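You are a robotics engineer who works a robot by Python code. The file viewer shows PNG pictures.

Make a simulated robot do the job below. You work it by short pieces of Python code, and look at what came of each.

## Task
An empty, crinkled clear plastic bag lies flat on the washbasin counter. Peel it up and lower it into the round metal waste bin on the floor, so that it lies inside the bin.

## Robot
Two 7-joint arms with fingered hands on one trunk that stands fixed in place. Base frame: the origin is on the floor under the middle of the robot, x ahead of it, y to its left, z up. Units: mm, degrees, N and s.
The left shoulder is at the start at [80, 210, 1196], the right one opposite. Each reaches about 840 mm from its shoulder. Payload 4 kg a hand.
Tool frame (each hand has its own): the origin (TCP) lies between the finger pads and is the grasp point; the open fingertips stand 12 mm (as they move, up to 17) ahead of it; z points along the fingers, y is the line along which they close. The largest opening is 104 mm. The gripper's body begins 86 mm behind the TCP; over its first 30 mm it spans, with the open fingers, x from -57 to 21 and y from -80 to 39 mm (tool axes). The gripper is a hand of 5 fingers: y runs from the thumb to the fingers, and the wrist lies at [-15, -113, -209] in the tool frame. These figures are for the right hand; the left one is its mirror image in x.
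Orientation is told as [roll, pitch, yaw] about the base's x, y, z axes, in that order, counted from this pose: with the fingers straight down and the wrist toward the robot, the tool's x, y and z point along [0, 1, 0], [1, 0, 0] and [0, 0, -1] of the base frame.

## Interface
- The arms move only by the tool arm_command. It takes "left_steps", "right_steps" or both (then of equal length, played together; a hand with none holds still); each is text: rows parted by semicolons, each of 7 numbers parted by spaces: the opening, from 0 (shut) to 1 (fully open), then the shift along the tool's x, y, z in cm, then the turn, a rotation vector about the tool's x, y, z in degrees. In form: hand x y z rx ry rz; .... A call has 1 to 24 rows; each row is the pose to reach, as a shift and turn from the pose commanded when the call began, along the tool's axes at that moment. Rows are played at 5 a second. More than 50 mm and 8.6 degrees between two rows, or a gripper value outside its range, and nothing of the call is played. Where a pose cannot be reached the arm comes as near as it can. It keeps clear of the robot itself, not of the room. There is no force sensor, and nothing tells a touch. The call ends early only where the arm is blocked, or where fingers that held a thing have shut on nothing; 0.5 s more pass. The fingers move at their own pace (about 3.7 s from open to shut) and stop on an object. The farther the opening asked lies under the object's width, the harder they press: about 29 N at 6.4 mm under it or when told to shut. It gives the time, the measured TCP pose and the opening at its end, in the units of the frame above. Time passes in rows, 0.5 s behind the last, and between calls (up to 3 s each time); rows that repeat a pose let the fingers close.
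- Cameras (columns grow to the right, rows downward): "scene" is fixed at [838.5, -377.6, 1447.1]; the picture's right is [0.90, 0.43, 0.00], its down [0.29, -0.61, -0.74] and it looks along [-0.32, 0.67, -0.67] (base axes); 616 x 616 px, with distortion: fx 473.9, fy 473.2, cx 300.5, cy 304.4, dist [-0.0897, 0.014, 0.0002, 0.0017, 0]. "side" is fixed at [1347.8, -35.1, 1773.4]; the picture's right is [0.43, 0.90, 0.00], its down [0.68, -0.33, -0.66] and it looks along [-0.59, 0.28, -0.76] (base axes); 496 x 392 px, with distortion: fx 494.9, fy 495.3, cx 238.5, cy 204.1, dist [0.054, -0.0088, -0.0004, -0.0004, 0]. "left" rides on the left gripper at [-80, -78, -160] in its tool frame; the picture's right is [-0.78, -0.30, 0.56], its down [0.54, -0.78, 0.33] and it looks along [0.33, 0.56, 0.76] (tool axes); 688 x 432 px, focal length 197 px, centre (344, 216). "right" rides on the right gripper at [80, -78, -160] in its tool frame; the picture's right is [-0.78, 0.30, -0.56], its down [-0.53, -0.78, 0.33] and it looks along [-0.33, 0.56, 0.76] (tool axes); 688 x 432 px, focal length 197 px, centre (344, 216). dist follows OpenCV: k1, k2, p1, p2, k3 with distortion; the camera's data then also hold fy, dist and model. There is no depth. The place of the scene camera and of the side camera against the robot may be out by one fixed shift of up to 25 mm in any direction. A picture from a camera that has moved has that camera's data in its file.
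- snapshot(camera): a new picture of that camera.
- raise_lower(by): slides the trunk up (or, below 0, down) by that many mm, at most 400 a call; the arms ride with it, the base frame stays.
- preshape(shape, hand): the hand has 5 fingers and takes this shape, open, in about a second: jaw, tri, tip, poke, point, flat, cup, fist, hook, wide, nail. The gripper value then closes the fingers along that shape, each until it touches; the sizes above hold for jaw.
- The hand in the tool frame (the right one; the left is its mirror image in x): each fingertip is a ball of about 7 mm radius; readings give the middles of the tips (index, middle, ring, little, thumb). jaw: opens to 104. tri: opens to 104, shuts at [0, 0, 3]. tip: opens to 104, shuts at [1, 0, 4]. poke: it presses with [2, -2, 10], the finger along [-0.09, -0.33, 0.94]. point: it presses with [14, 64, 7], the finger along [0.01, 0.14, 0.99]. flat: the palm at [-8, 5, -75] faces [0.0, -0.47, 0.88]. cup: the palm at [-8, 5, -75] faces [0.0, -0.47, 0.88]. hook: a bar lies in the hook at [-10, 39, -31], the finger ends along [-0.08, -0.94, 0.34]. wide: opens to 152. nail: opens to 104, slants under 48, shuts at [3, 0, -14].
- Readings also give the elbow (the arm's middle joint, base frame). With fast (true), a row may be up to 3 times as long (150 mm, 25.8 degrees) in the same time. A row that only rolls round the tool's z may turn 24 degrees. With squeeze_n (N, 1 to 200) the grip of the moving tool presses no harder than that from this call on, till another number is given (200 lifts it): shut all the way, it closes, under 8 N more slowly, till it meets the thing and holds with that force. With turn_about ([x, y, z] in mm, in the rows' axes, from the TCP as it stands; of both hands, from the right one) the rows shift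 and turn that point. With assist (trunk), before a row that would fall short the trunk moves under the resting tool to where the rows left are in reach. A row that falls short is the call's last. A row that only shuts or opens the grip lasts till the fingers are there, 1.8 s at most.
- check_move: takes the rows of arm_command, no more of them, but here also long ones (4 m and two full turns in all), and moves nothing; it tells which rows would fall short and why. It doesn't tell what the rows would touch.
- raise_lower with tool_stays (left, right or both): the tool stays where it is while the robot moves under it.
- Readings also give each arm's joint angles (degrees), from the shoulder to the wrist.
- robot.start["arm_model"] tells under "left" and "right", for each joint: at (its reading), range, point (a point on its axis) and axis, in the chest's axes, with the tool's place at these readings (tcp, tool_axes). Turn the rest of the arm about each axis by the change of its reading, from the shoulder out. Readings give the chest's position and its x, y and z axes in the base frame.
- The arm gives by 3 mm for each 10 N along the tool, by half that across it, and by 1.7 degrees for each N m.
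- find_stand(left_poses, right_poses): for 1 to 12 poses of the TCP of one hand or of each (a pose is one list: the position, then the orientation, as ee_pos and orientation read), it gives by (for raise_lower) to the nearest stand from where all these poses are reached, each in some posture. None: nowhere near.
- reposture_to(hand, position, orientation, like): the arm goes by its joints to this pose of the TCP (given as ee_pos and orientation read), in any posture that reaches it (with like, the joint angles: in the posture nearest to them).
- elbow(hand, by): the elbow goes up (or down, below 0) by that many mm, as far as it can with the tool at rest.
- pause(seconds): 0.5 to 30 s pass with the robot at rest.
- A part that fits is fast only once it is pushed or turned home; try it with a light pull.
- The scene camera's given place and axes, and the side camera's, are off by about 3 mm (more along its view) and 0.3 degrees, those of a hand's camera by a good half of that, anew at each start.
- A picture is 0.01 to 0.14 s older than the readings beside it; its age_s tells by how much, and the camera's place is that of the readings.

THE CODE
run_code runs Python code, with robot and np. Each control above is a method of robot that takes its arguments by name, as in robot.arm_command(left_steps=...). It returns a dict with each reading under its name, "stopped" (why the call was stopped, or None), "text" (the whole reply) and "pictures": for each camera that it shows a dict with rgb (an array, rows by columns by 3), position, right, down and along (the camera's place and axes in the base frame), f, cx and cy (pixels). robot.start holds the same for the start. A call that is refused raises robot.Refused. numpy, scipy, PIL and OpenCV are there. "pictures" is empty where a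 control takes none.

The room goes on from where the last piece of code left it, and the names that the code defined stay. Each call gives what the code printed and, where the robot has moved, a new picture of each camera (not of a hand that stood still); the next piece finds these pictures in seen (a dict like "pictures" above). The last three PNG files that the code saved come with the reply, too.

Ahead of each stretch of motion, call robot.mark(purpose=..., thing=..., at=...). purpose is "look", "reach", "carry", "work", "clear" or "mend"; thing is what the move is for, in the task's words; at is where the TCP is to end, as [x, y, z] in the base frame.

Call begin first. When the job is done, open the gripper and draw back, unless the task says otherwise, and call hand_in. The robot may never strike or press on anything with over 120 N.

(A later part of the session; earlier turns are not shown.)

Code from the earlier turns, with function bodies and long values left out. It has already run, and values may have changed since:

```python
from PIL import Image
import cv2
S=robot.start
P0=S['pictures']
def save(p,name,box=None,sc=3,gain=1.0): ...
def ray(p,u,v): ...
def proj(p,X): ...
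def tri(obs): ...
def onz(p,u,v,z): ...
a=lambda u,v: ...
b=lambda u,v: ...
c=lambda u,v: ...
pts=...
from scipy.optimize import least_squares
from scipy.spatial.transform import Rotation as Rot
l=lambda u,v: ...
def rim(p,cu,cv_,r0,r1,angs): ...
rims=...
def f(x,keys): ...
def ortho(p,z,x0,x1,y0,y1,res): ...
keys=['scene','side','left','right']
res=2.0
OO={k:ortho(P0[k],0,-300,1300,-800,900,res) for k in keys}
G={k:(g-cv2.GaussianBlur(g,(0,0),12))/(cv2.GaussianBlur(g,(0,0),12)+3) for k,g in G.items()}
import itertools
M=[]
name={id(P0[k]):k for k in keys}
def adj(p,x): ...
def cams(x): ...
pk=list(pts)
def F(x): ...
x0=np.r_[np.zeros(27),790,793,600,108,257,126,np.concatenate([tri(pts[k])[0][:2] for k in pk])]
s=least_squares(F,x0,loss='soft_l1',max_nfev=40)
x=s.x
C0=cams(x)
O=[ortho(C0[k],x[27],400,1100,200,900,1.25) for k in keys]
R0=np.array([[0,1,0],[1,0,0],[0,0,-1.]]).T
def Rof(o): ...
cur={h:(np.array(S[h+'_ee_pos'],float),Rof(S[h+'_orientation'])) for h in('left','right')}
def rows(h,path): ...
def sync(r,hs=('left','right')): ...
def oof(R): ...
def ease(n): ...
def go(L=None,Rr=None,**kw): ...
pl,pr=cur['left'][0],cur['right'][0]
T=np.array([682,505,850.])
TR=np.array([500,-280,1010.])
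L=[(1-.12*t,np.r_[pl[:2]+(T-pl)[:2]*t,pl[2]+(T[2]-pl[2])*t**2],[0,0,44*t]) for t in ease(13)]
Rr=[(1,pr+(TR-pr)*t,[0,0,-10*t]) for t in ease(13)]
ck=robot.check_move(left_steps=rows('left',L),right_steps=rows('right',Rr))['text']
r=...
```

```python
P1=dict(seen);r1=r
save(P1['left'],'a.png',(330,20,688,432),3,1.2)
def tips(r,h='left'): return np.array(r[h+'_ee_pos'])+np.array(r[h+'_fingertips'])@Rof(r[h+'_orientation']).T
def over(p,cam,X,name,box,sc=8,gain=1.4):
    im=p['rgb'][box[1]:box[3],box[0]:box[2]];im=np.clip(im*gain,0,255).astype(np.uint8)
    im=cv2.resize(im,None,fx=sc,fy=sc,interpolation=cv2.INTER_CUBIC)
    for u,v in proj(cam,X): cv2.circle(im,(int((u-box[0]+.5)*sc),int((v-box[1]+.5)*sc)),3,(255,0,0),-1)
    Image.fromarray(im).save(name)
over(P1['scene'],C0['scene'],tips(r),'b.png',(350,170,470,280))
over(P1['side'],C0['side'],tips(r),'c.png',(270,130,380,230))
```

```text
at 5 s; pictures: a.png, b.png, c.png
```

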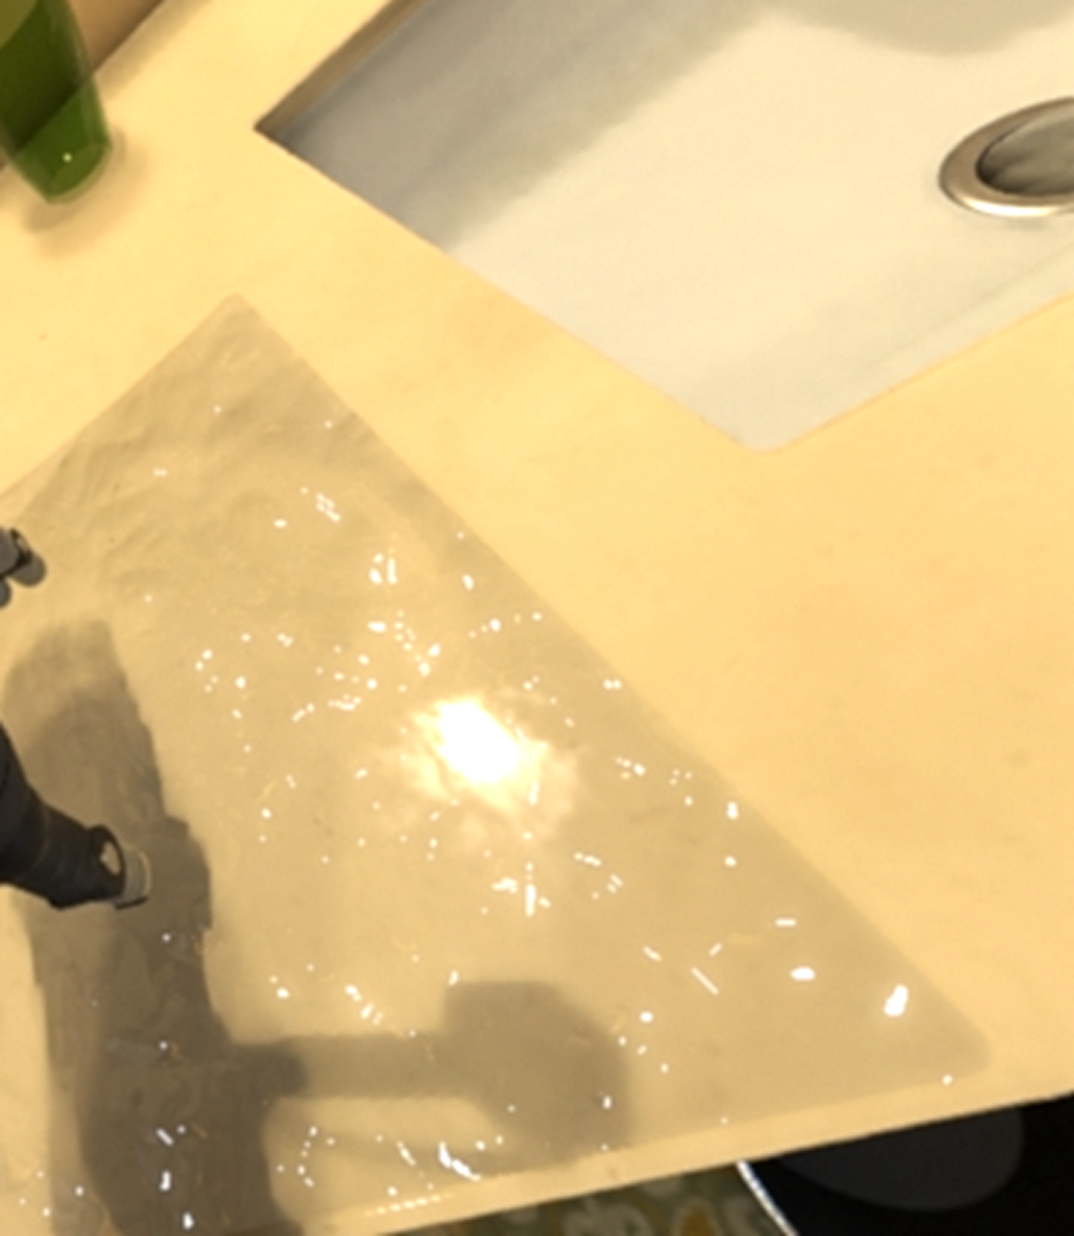

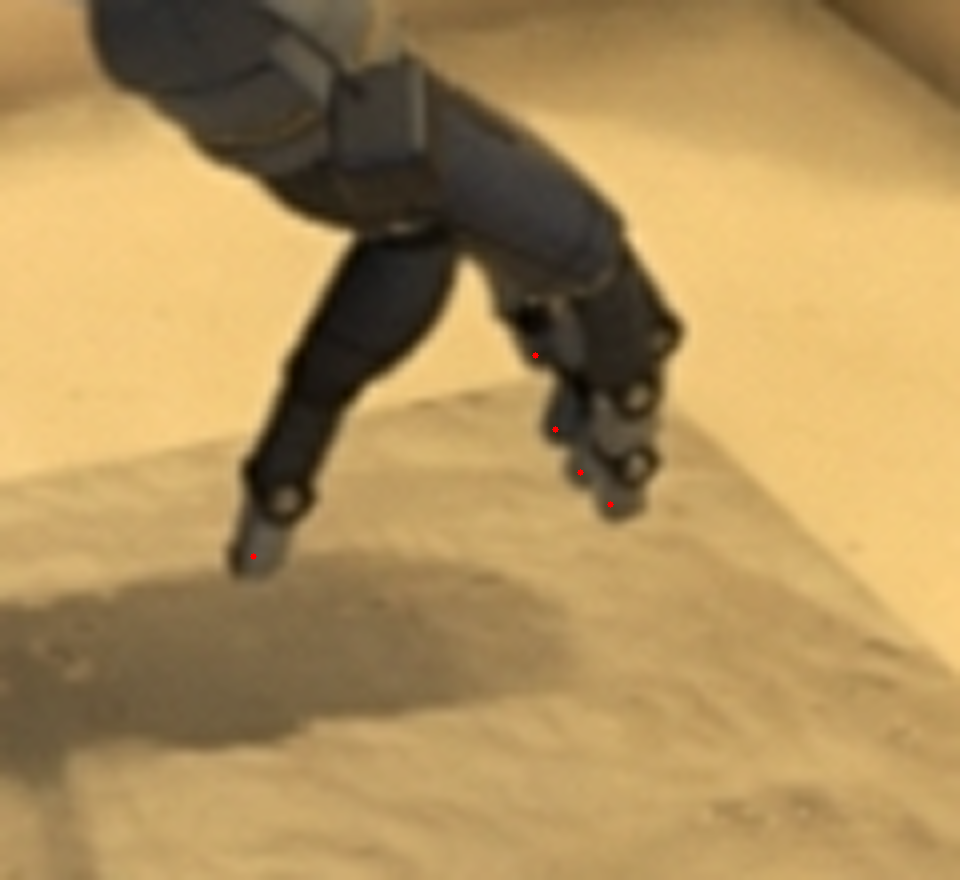

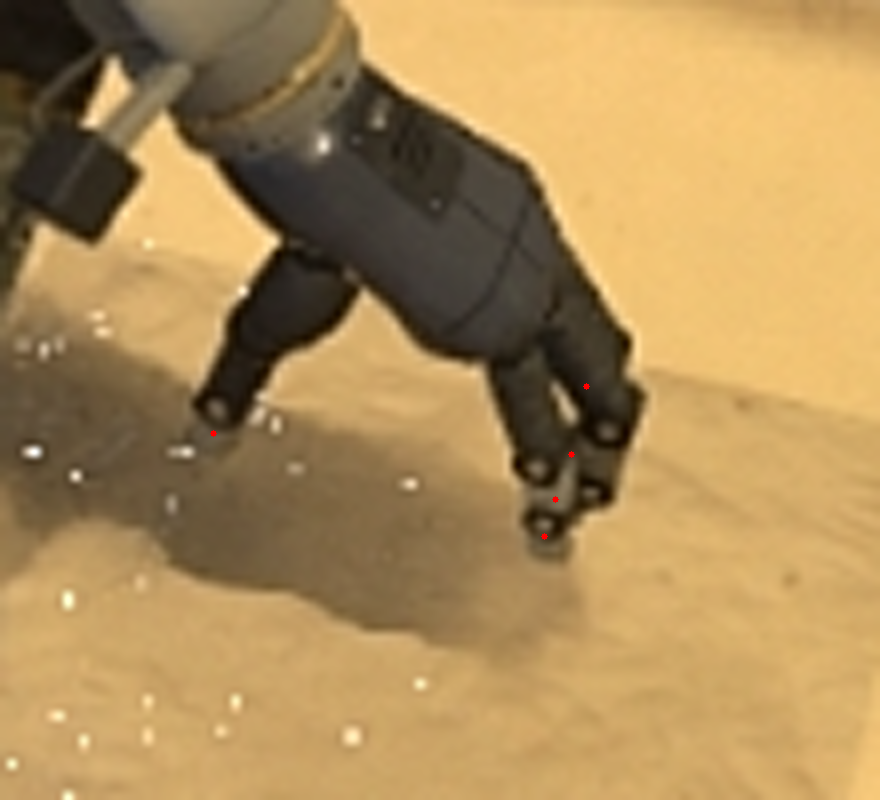

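```python
l2=lambda u,v:(P1['left'],330+(u+.5)/3-.5,20+(v+.5)/3-.5)
new={'sinkFL':l2(251,128),'sinkNL':l2(764,457),'bagFR':l2(235,290),'bagNR':l2(1003,1062)}
for k,o in new.items():
    obs=[(C0[name[id(p)]],u,v) for p,u,v in pts[k]]+[o]
    print(k,tri(obs),tri(obs[:2]+[o]))
# counter front edge seen from the hand vs side camera
for z in (775,780,785,790):
    print(z,[onz(*l2(1060,1094),z)[:2].sum().round(1),onz(*l2(400,1218),z)[:2].sum().round(1)],[onz(C0['side'],*b(u,v)[1:],z)[:2].sum().round(1) for u,v in((160,470),(300,140))],[onz(C0['right'],*c(u,v)[1:],z)[:2].sum().round(1) for u,v in((10,565),(440,545))])
```

```text
sinkFL (array([1014.2,  547.3,  781. ]), [1.8, 1.3, 1.4, 2.9, 0.3]) (array([1014.2,  548.3,  781. ]), [1.3, 1.0, 0.6])
sinkNL (array([813.9, 347.5, 778.9]), [3.6, 0.8, 2.4, 4.2, 1.6]) (array([814.6, 347.1, 780.5]), [2.5, 1.0, 2.3])
bagFR (array([891.8, 520.2, 793.5]), [1.9, 1.0, 1.2, 0.9, 1.0]) (array([891.6, 520.2, 793.8]), [1.6, 1.2, 1.1])
bagNR (array([677.9, 308.2, 787.3]), [1.8, 1.6, 1.1, 1.3, 1.2]) (array([678.3, 308.8, 788.3]), [1.3, 0.8, 1.6])
775 [np.float64(971.0), np.float64(974.6)] [np.float64(972.5), np.float64(967.6)] [np.float64(978.1), np.float64(979.1)]
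780 [np.float64(973.2), np.float64(976.7)] [np.float64(974.3), np.float64(969.4)] [np.float64(974.5), np.float64(975.4)]
785 [np.float64(975.4), np.float64(978.9)] [np.float64(976.0), np.float64(971.2)] [np.float64(970.8), np.float64(971.7)]
790 [np.float64(977.6), np.float64(981.0)] [np.float64(977.8), np.float64(973.0)] [np.float64(967.2), np.float64(968.1)]
at 5 s; pictures: none, as the robot has not moved
```

```python
robot.mark(purpose='reach',thing='clear plastic bag',at=[683,506,790])
r=go([(.88,[682+t,505+t,850-60*t],[0,0,44]) for t in (.25,.55,.78,.92,1)])
```

```text
time_s: 6.8
left_ee_pos: [683.5, 505.9, 793.2]
left_orientation: [0.2, -0.7, 43.7]
left_width: 89.8
left_shape: jaw
left_fingertips: [[-5.5, 53.3, 4.3], [10.9, 52.8, 1.9], [27.2, 53.4, -0.1], [42.1, 52.2, -15.9], [-0.7, -54.1, 2.4]]
left_joint angles: [36.9, 69.9, -51.6, 32.8, 25.5, -60.2, 37.5]
left_elbow: [291.8, 388.1, 981.5]
right_ee_pos: [498.7, -282.5, 1011.4]
right_orientation: [0.1, -0.3, -9.7]
right_width: 103.8
right_shape: jaw
right_fingertips: [[6.1, 58.2, 2.9], [-11.4, 58.9, 4.7], [-28.7, 59.1, -0.1], [-42.7, 56.4, -19.1], [0.6, -59.8, 1.6]]
right_joint angles: [55.1, 79.6, -52.0, 105.2, 57.8, -103.7, 41.5]
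right_elbow: [235.4, -459.1, 1031.4]
left joints allow a turn about the tool's z of: [50.0, -30.0]
trunk travel left (down, up): [-471.0, 369.0]
chest position: [1.3, -1.3, 1096.6]
chest axes: [[1.0, 0.0001, -0.0017], [-0.0001, 1.0, 0.0006], [0.0017, -0.0006, 1.0]]
at 7 s; pictures: scene, left, side
```

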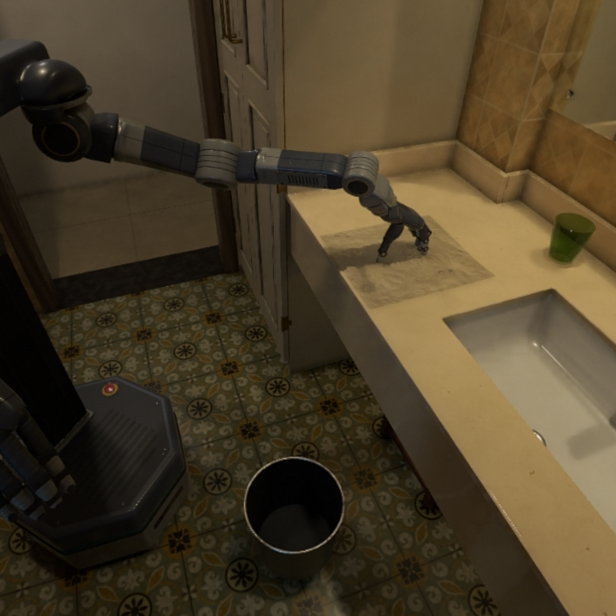

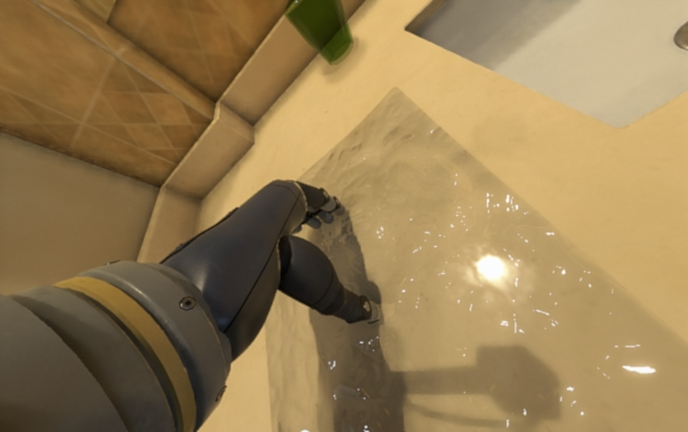

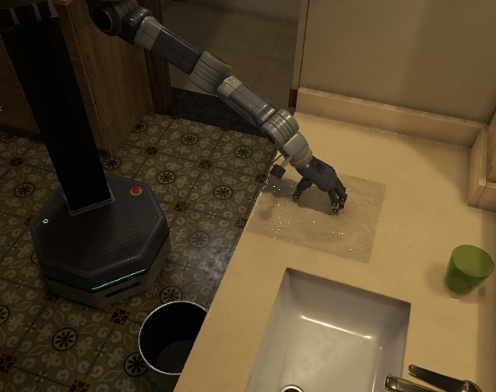

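```python
robot.mark(purpose='work',thing='clear plastic bag',at=[683,506,791])
r=go([(g,[683,506,z],[0,0,44]) for g,z in zip(np.linspace(.825,0,16),np.interp(range(16),[0,5,10,15],[790.5,792,792,791]))]+[(0,[683,506,791],[0,0,44])]*2)
save(r['pictures']['left'],'a.png',(220,100,520,380),3,1.3)
save(r['pictures']['scene'],'b.png',(300,170,510,320),5,1.3)
save(r['pictures']['side'],'c.png',(230,130,400,280),5,1.3)
```

```text
time_s: 14.2
left_ee_pos: [684.3, 505.0, 793.3]
left_orientation: [0.1, -0.4, 43.6]
left_width: 9.1
left_shape: jaw
left_fingertips: [[-6.4, 13.3, 3.1], [10.6, 11.5, 3.3], [26.5, 7.9, 1.2], [42.8, 9.9, -11.6], [-1.9, 0.5, -0.7]]
left_joint angles: [37.0, 69.9, -51.5, 33.0, 25.7, -60.5, 37.3]
left_elbow: [290.2, 390.6, 982.0]
right_ee_pos: [499.7, -281.3, 1010.9]
right_orientation: [0.1, -0.3, -9.7]
right_width: 103.8
right_shape: jaw
right_fingertips: [[6.1, 58.2, 2.9], [-11.4, 58.9, 4.7], [-28.7, 59.1, -0.1], [-42.7, 56.4, -19.1], [0.6, -59.8, 1.6]]
right_joint angles: [55.0, 79.6, -52.0, 105.2, 57.9, -103.8, 41.5]
right_elbow: [235.4, -459.1, 1031.4]
left joints allow a turn about the tool's z of: [50.0, -30.0]
trunk travel left (down, up): [-471.0, 369.0]
chest position: [1.8, -1.2, 1096.5]
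chest axes: [[1.0, 0.0, -0.0021], [0.0, 1.0, 0.0004], [0.0021, -0.0004, 1.0]]
Traceback (most recent call last):
  File "code10", line 4, in <module>
    save(r['pictures']['left'],'a.png',(220,100,520,380),3,1.3)
         ~~~~~~~~~~~~~^^^^^^^^
KeyError: 'left'
at 14 s; pictures: scene, left, side
```

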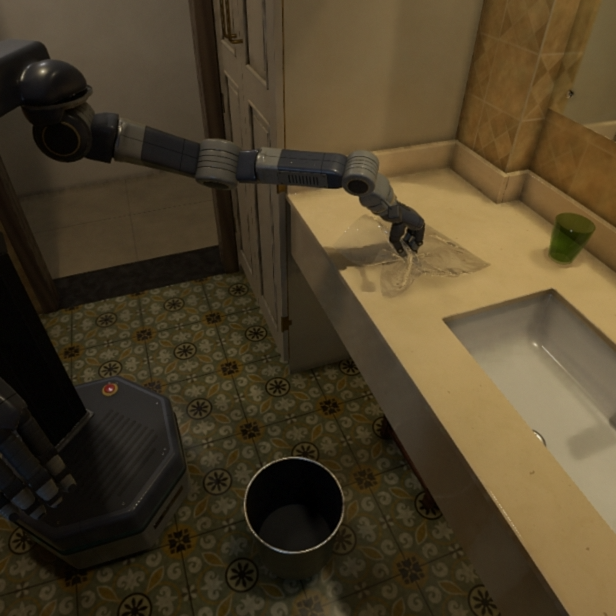

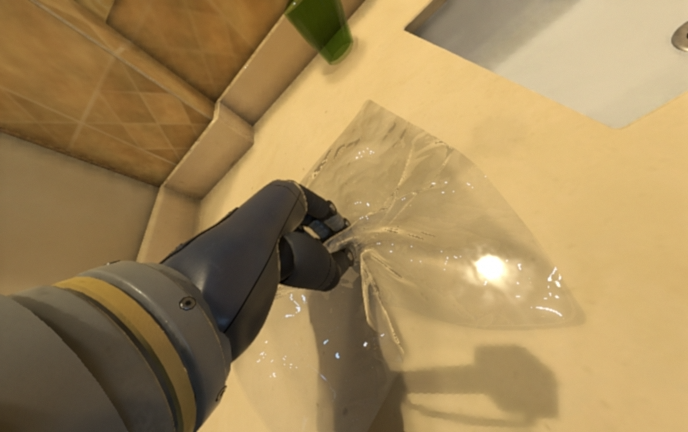

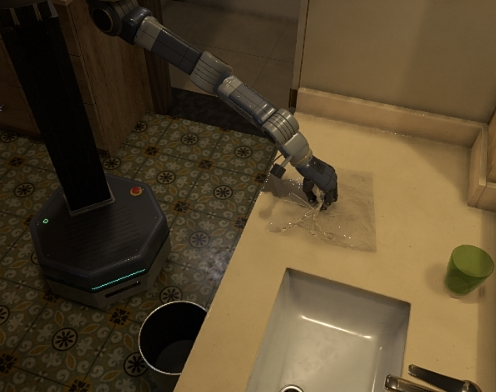

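```python
robot.mark(purpose='carry',thing='clear plastic bag',at=[655,465,1010])
r=go([(0,[683-28*t*t,506-41*t*t,791+219*t],[0,0,44-6*t*t]) for t in ease(14)])
def snaps(*ks): return {k:robot.snapshot(camera=k)['pictures'][k] for k in ks}
Q=snaps('scene','side')
save(Q['scene'],'b.png',(290,50,510,320),4,1.4)
save(Q['side'],'c.png',(210,60,400,280),5,1.3)
```

```text
time_s: 18.2
left_ee_pos: [653.3, 463.5, 1010.7]
left_orientation: [-0.1, 0.0, 38.1]
left_width: 3.0
left_shape: jaw
left_fingertips: [[-11.7, 12.6, 4.6], [10.7, 5.7, 1.4], [27.2, 4.7, 1.0], [41.8, 5.6, -11.3], [-4.2, 4.1, -0.8]]
left_joint angles: [41.0, 86.7, -46.2, 50.4, 35.1, -88.4, 31.4]
left_elbow: [296.8, 416.4, 1065.4]
right_ee_pos: [499.8, -282.0, 1010.9]
right_orientation: [0.0, -0.3, -9.7]
right_width: 103.8
right_shape: jaw
right_fingertips: [[6.1, 58.2, 2.9], [-11.4, 58.9, 4.7], [-28.7, 59.1, -0.1], [-42.7, 56.4, -19.1], [0.6, -59.8, 1.6]]
right_joint angles: [55.0, 79.8, -51.8, 105.1, 58.0, -103.9, 41.5]
right_elbow: [235.4, -459.1, 1031.4]
left joints allow a turn about the tool's z of: [70.0, -50.0]
trunk travel left (down, up): [-471.0, 369.0]
chest position: [3.3, -0.4, 1095.2]
chest axes: [[1.0, 0.0, -0.003], [0.0, 1.0, -0.0002], [0.003, 0.0002, 1.0]]
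at 18 s; pictures: scene, left, side, b.png, c.png
```

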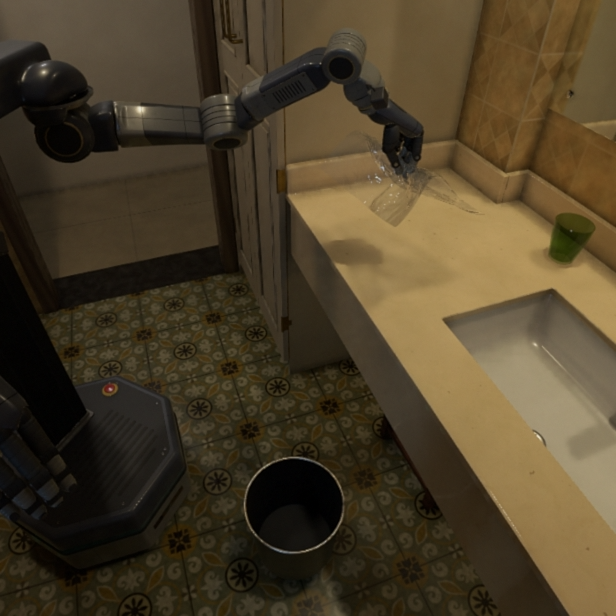

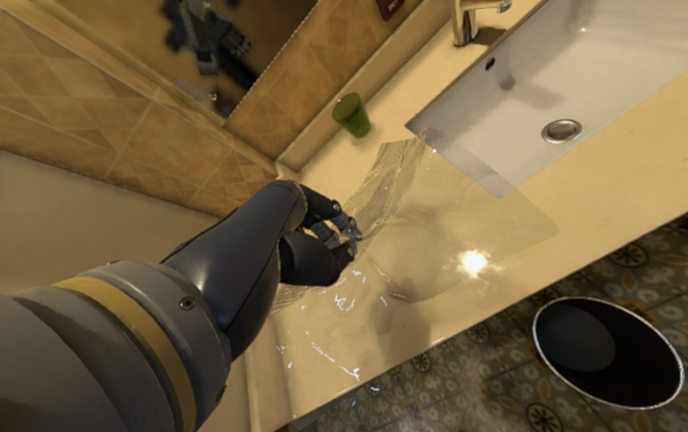

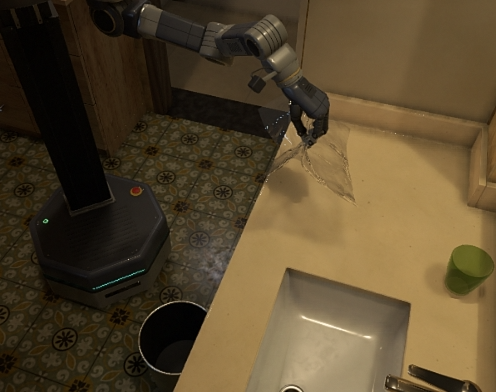

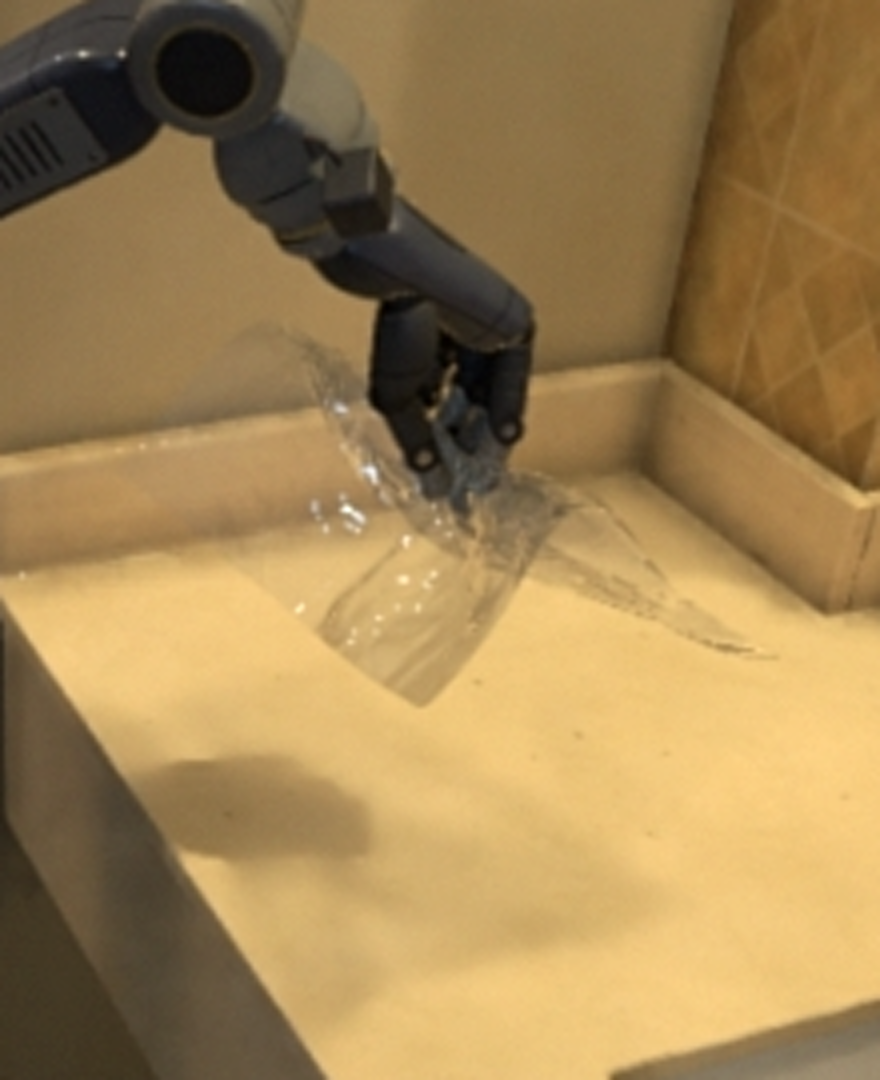

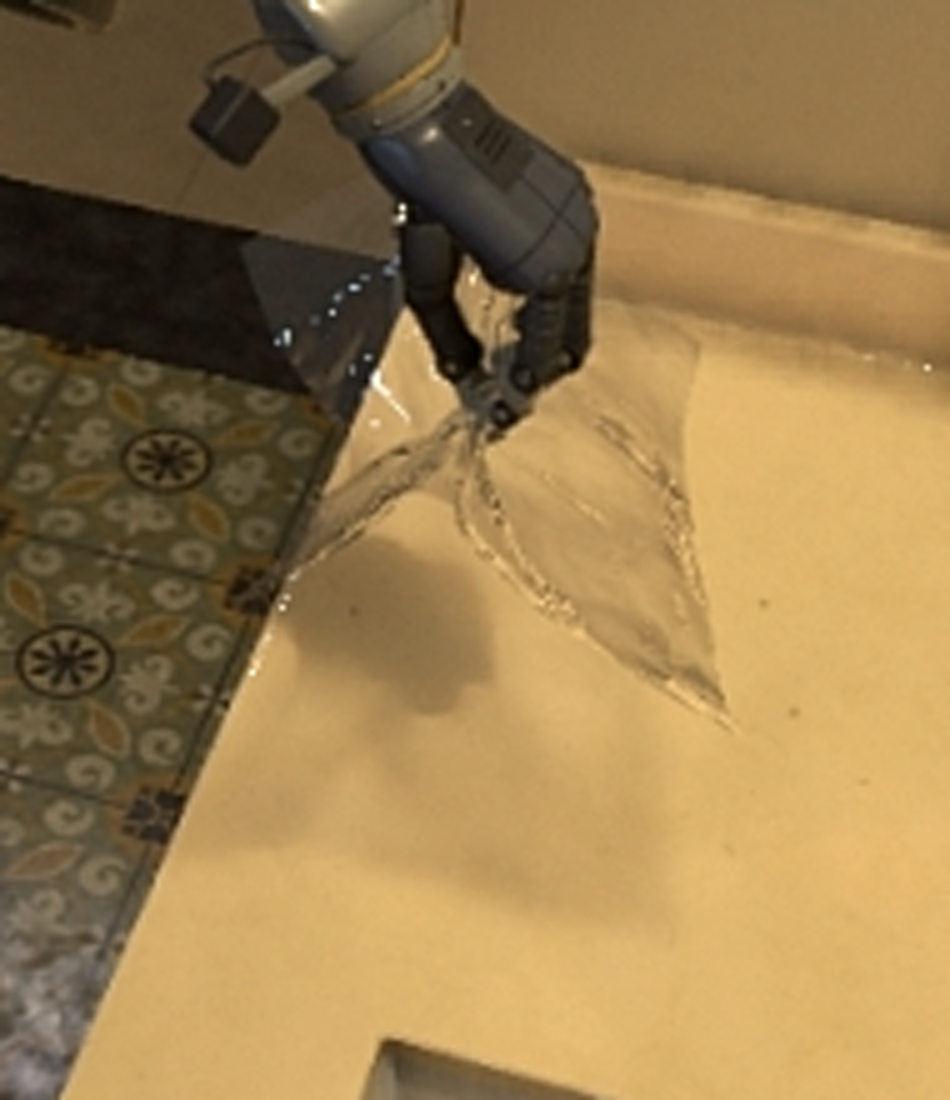

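```python
print(robot.find_stand(left_poses=[[598,120,380,0,20,0],[598,120,75,0,20,0]])['text'])
def bez(P,t):
    P=[np.array(p,float) for p in P]
    while len(P)>1:P=[a_*(1-t)+b_*t for a_,b_ in zip(P,P[1:])]
    return P[0]
L=[(0,bez([[655,465,1010],[590,280,1010],[555,110,990],[555,100,890]],t),[0,8*t*t,38*(1-t)]) for t in ease(18)]
ck=robot.check_move(left_steps=rows('left',L))['text'];print(ck)
if 'every row is in reach' in ck:
    robot.mark(purpose='carry',thing='clear plastic bag',at=[555,100,490])
    r=go(L)
    if not r['stopped']:
        r=robot.raise_lower(by=-400);print(r['text']);sync(r)
```

```text
by: None
every row is in reach
left fingertips at the last pose, as now bent (base frame): [[565.0, 87.0, 883.0], [559.0, 110.0, 887.0], [557.0, 126.0, 889.0], [561.0, 141.0, 901.0], [557.0, 95.0, 891.0]]
time_s: 22.3
left_ee_pos: [553.4, 98.0, 890.1]
left_orientation: [0.0, 7.8, 0.0]
left_width: 2.9
left_shape: jaw
left_fingertips: [[-11.7, 12.6, 4.6], [10.7, 5.7, 1.4], [27.2, 4.7, 1.0], [41.8, 5.6, -11.3], [-4.2, 4.1, -0.8]]
left_joint angles: [22.7, 65.6, -58.2, 89.4, 38.6, -98.6, 44.7]
left_elbow: [319.1, 329.9, 964.0]
right_ee_pos: [499.9, -282.1, 1009.3]
right_orientation: [0.1, -0.3, -9.7]
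right_width: 103.8
right_shape: jaw
right_fingertips: [[6.1, 58.2, 2.9], [-11.4, 58.9, 4.7], [-28.7, 59.1, -0.1], [-42.7, 56.4, -19.1], [0.6, -59.8, 1.6]]
right_joint angles: [55.0, 79.7, -51.9, 105.2, 57.9, -103.8, 41.5]
right_elbow: [235.4, -459.1, 1031.4]
left joints allow a turn about the tool's z of: [130.0, -110.0]
trunk travel left (down, up): [-471.0, 369.0]
chest position: [2.5, -0.3, 1095.8]
chest axes: [[1.0, 0.0, -0.0028], [0.0, 1.0, 0.0006], [0.0028, -0.0006, 1.0]]
time_s: 27.6
left_ee_pos: [552.9, 98.2, 490.0]
left_orientation: [0.0, 7.8, 0.0]
left_width: 2.9
left_shape: jaw
left_fingertips: [[-11.7, 12.6, 4.6], [10.7, 5.7, 1.4], [27.2, 4.7, 1.0], [41.8, 5.6, -11.3], [-4.2, 4.1, -0.8]]
left_joint angles: [23.0, 66.2, -58.7, 89.2, 39.2, -98.3, 45.1]
left_elbow: [322.5, 333.2, 566.4]
right_ee_pos: [499.2, -281.4, 611.1]
right_orientation: [0.1, -0.3, -9.7]
right_width: 103.8
right_shape: jaw
right_fingertips: [[6.1, 58.2, 2.9], [-11.4, 58.9, 4.7], [-28.7, 59.1, -0.1], [-42.7, 56.4, -19.1], [0.6, -59.8, 1.6]]
right_joint angles: [54.9, 79.8, -51.8, 105.0, 57.9, -103.8, 41.4]
right_elbow: [233.8, -459.9, 631.3]
trunk travel left (down, up): [-71.0, 769.0]
chest position: [1.6, -0.6, 696.5]
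chest axes: [[1.0, 0.0, -0.0028], [0.0, 1.0, 0.0006], [0.0028, -0.0006, 1.0]]
at 28 s; pictures: scene, right, left, side
```

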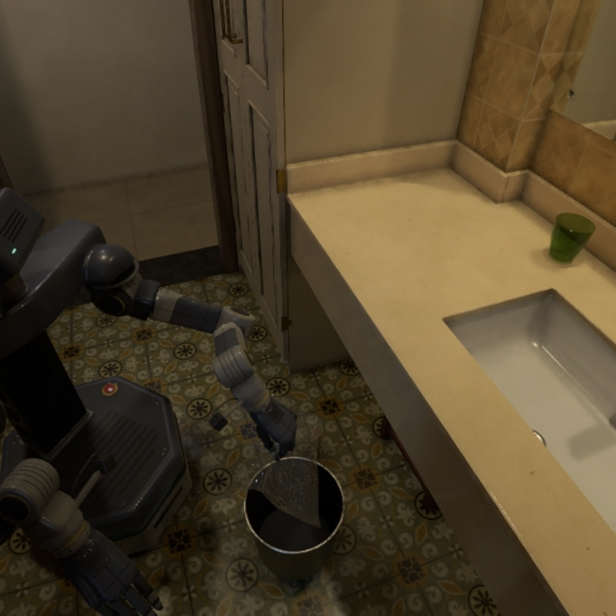

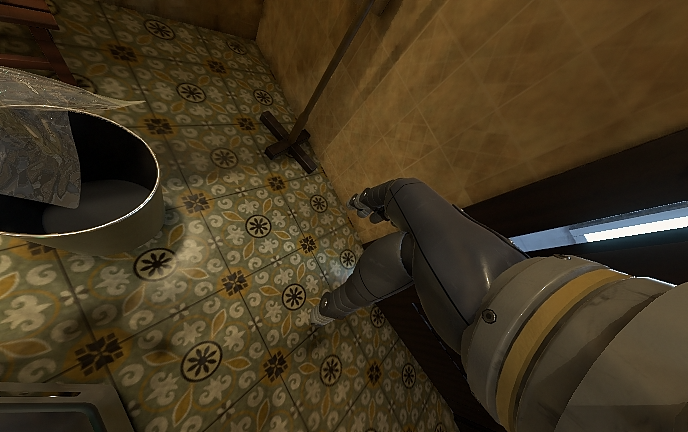

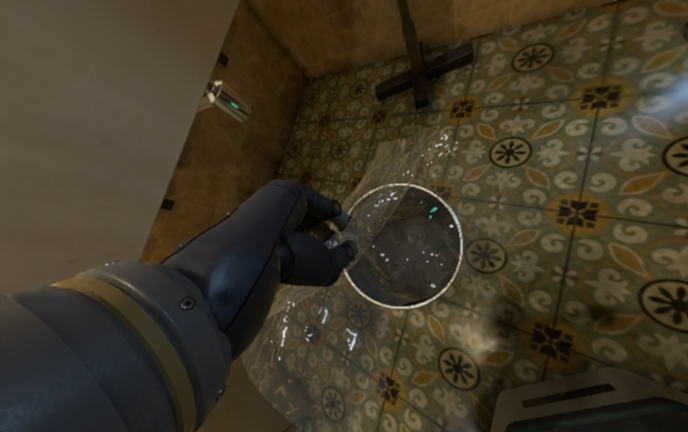

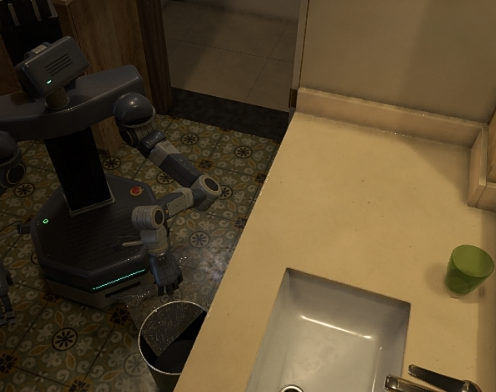

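```python
P2=dict(seen)
rp=rim(P2['left'],402,246,54,68,[a_ for a_ in range(0,360,8) if not 150<a_<230])
for z in (250,258,266):
    X=np.array([onz(P2['left'],u,v,z)[:2] for u,v in rp])
    s=least_squares(lambda x:np.hypot(*(X-x[:2]).T)-x[2],[600,100,125],loss='soft_l1');print(z,s.x.round(1),s.fun.std().round(1))
for pit in (10,15,20):
    print(pit,robot.check_move(left_steps=rows('left',[(0,[598,118,z+70],[0,pit,0]) for z in (300,130,110,90,70,50,35)]))['text'])
t=np.radians(np.arange(0,360,10))
circ=lambda r_,z:np.stack([603+r_*np.cos(t),105+r_*np.sin(t),z+0*t],1)
over(P0['scene'],C0['scene'],np.vstack([circ(126,258),circ(105,5)]),'a.png',(220,430,380,600),6,2.5)
over(P0['right'],C0['right'],np.vstack([circ(126,258),circ(105,5)]),'b.png',(160,235,260,325),9,3)
save(P2['left'],'c.png',(200,90,560,432),3,2)
```

```text
250 [606.  110.5 128.9] 0.3
258 [603.9 108.8 126.4] 0.3
266 [601.8 107.  123.9] 0.3
10 every row is in reach
left fingertips at the last pose, as now bent (base frame): [[610.0, 107.0, 98.0], [603.0, 130.0, 102.0], [602.0, 146.0, 103.0], [606.0, 161.0, 116.0], [602.0, 115.0, 105.0]]
15 every row is in reach
left fingertips at the last pose, as now bent (base frame): [[609.0, 107.0, 97.0], [603.0, 130.0, 101.0], [601.0, 146.0, 103.0], [607.0, 161.0, 115.0], [602.0, 115.0, 105.0]]
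20 left hand would fall short: row 7 (row 7: joint 4 at its end (1 is at the shoulder); short by 5.0 mm and 0.0 degrees; the last pose is in reach with the trunk moved by -50.0 mm; with assist the robot looks for a place from which the rows are in reach)
left fingertips at the last pose, as now bent (base frame): [[608.0, 107.0, 96.0], [603.0, 130.0, 101.0], [601.0, 146.0, 102.0], [608.0, 161.0, 114.0], [602.0, 115.0, 104.0]]
at 28 s; pictures: scene, side, a.png, b.png, c.png
```

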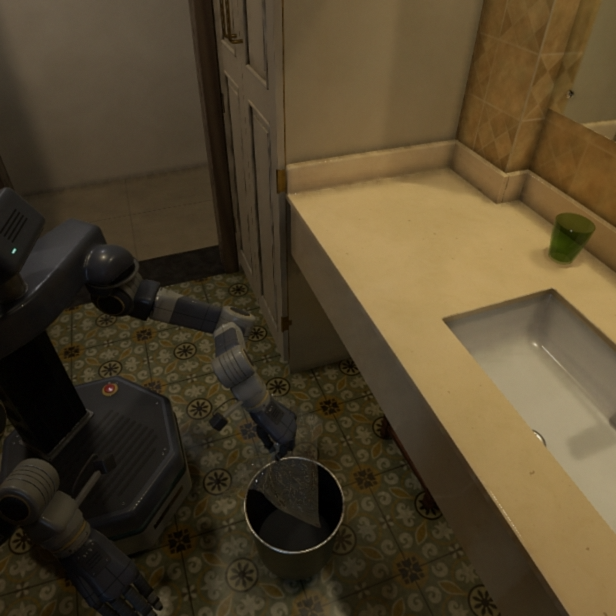

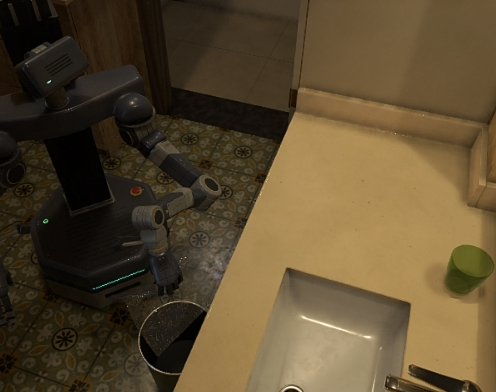

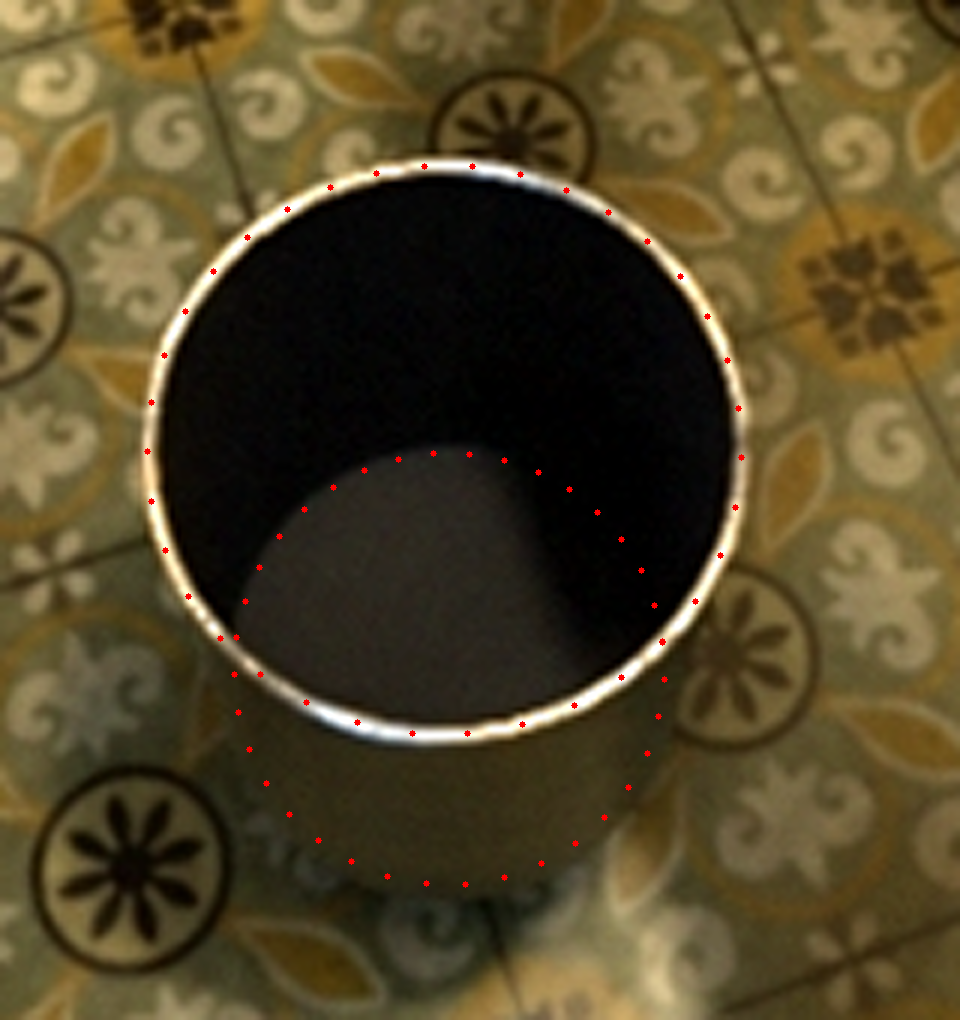

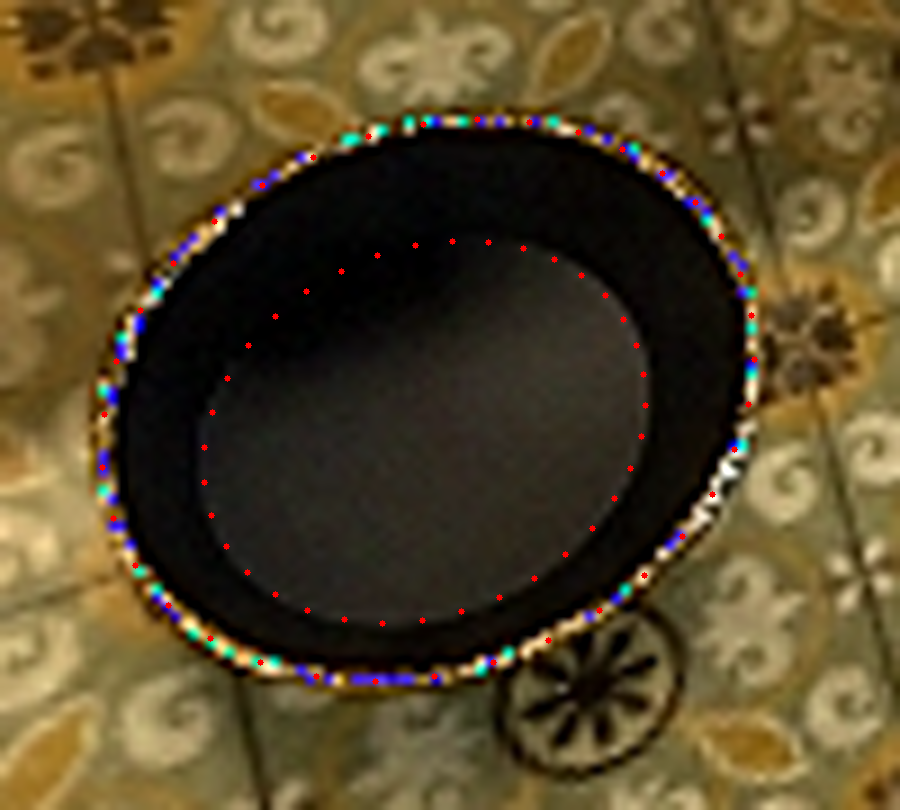

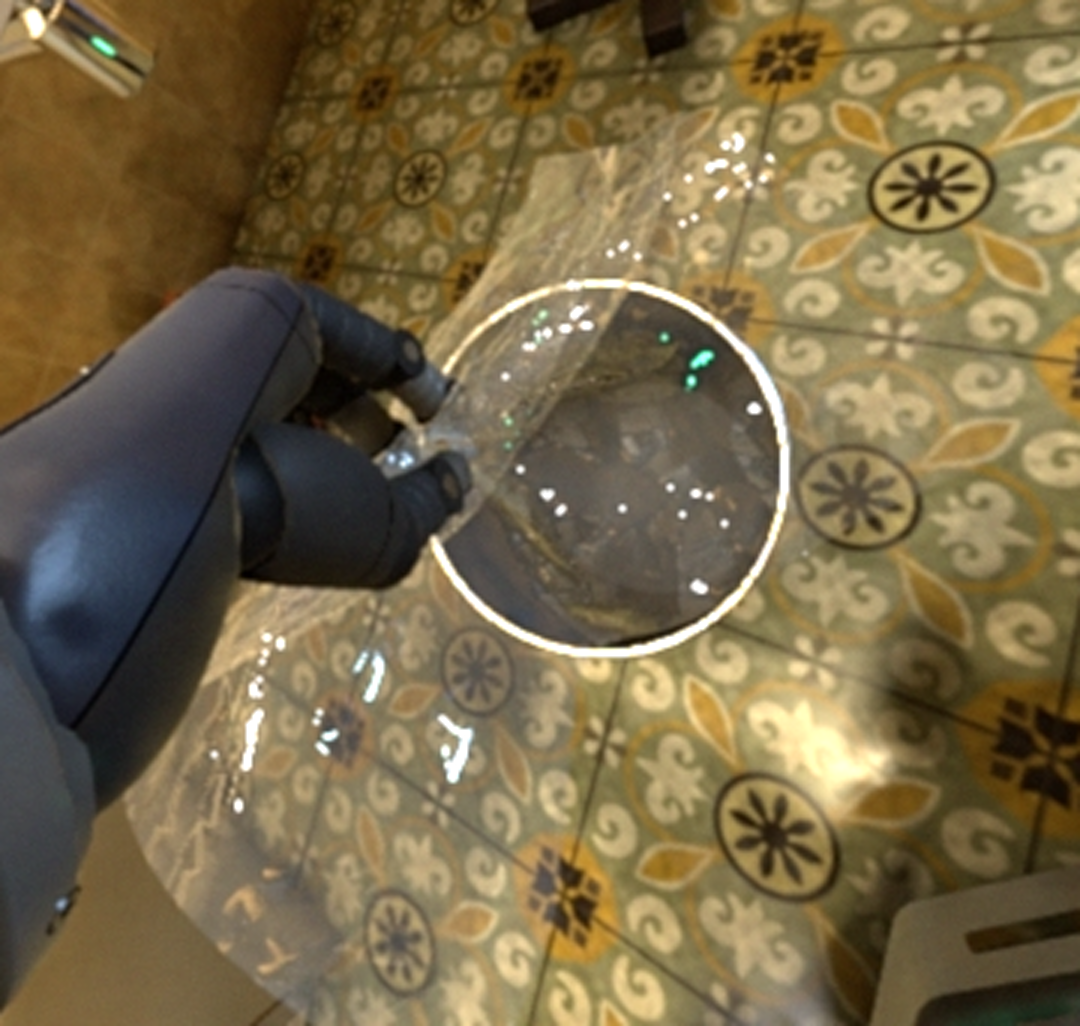

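```python
robot.mark(purpose='carry',thing='clear plastic bag',at=[603,120,140])
r=robot.raise_lower(by=-68);sync(r);print(r['left_ee_pos'],r['stopped'])
p0=cur['left'][0]
L=[]
for t_ in ease(18):
    z=p0[2]+(140-p0[2])*t_;u=min(1,t_/.4);u=1-(1-u)**2
    L.append((0,[p0[0]+(603-p0[0])*u,p0[1]+(120-p0[1])*u,z],[0,8+10*u,0]))
r=go(L)
Q=snaps('scene','side','right')
save(Q['scene'],'a.png',(190,390,400,600),5,2.5)
save(Q['side'],'b.png',(100,240,250,392),6,2.5)
save(Q['right'],'c.png',(0,0,300,300),3,2)
```

```text
[553.1, 97.9, 423.2] None
time_s: 33.3
left_ee_pos: [602.1, 120.7, 138.5]
left_orientation: [0.3, 18.1, -0.1]
left_width: 2.6
left_shape: jaw
left_fingertips: [[-11.7, 12.6, 4.6], [10.7, 5.7, 1.4], [27.2, 3.9, 0.6], [41.8, 5.6, -11.3], [-3.7, 3.8, -0.4]]
left_joint angles: [12.5, 51.0, -63.7, 42.1, 36.2, -59.5, 29.4]
left_elbow: [297.8, 276.0, 430.6]
right_ee_pos: [499.3, -281.1, 541.2]
right_orientation: [0.1, -0.2, -9.7]
right_width: 103.8
right_shape: jaw
right_fingertips: [[6.1, 58.2, 2.9], [-11.4, 58.9, 4.7], [-28.7, 59.1, -0.1], [-42.7, 56.4, -19.1], [0.6, -59.8, 1.6]]
right_joint angles: [54.9, 79.8, -52.0, 105.0, 57.9, -103.7, 41.5]
right_elbow: [235.5, -458.8, 560.9]
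left joints allow a turn about the tool's z of: [50.0, -50.0]
trunk travel left (down, up): [-3.0, 837.0]
chest position: [1.6, 0.2, 627.0]
chest axes: [[1.0, 0.0, -0.0029], [0.0, 1.0, 0.0006], [0.0029, -0.0006, 1.0]]
at 33 s; pictures: scene, right, left, side, a.png, b.png, c.png
```

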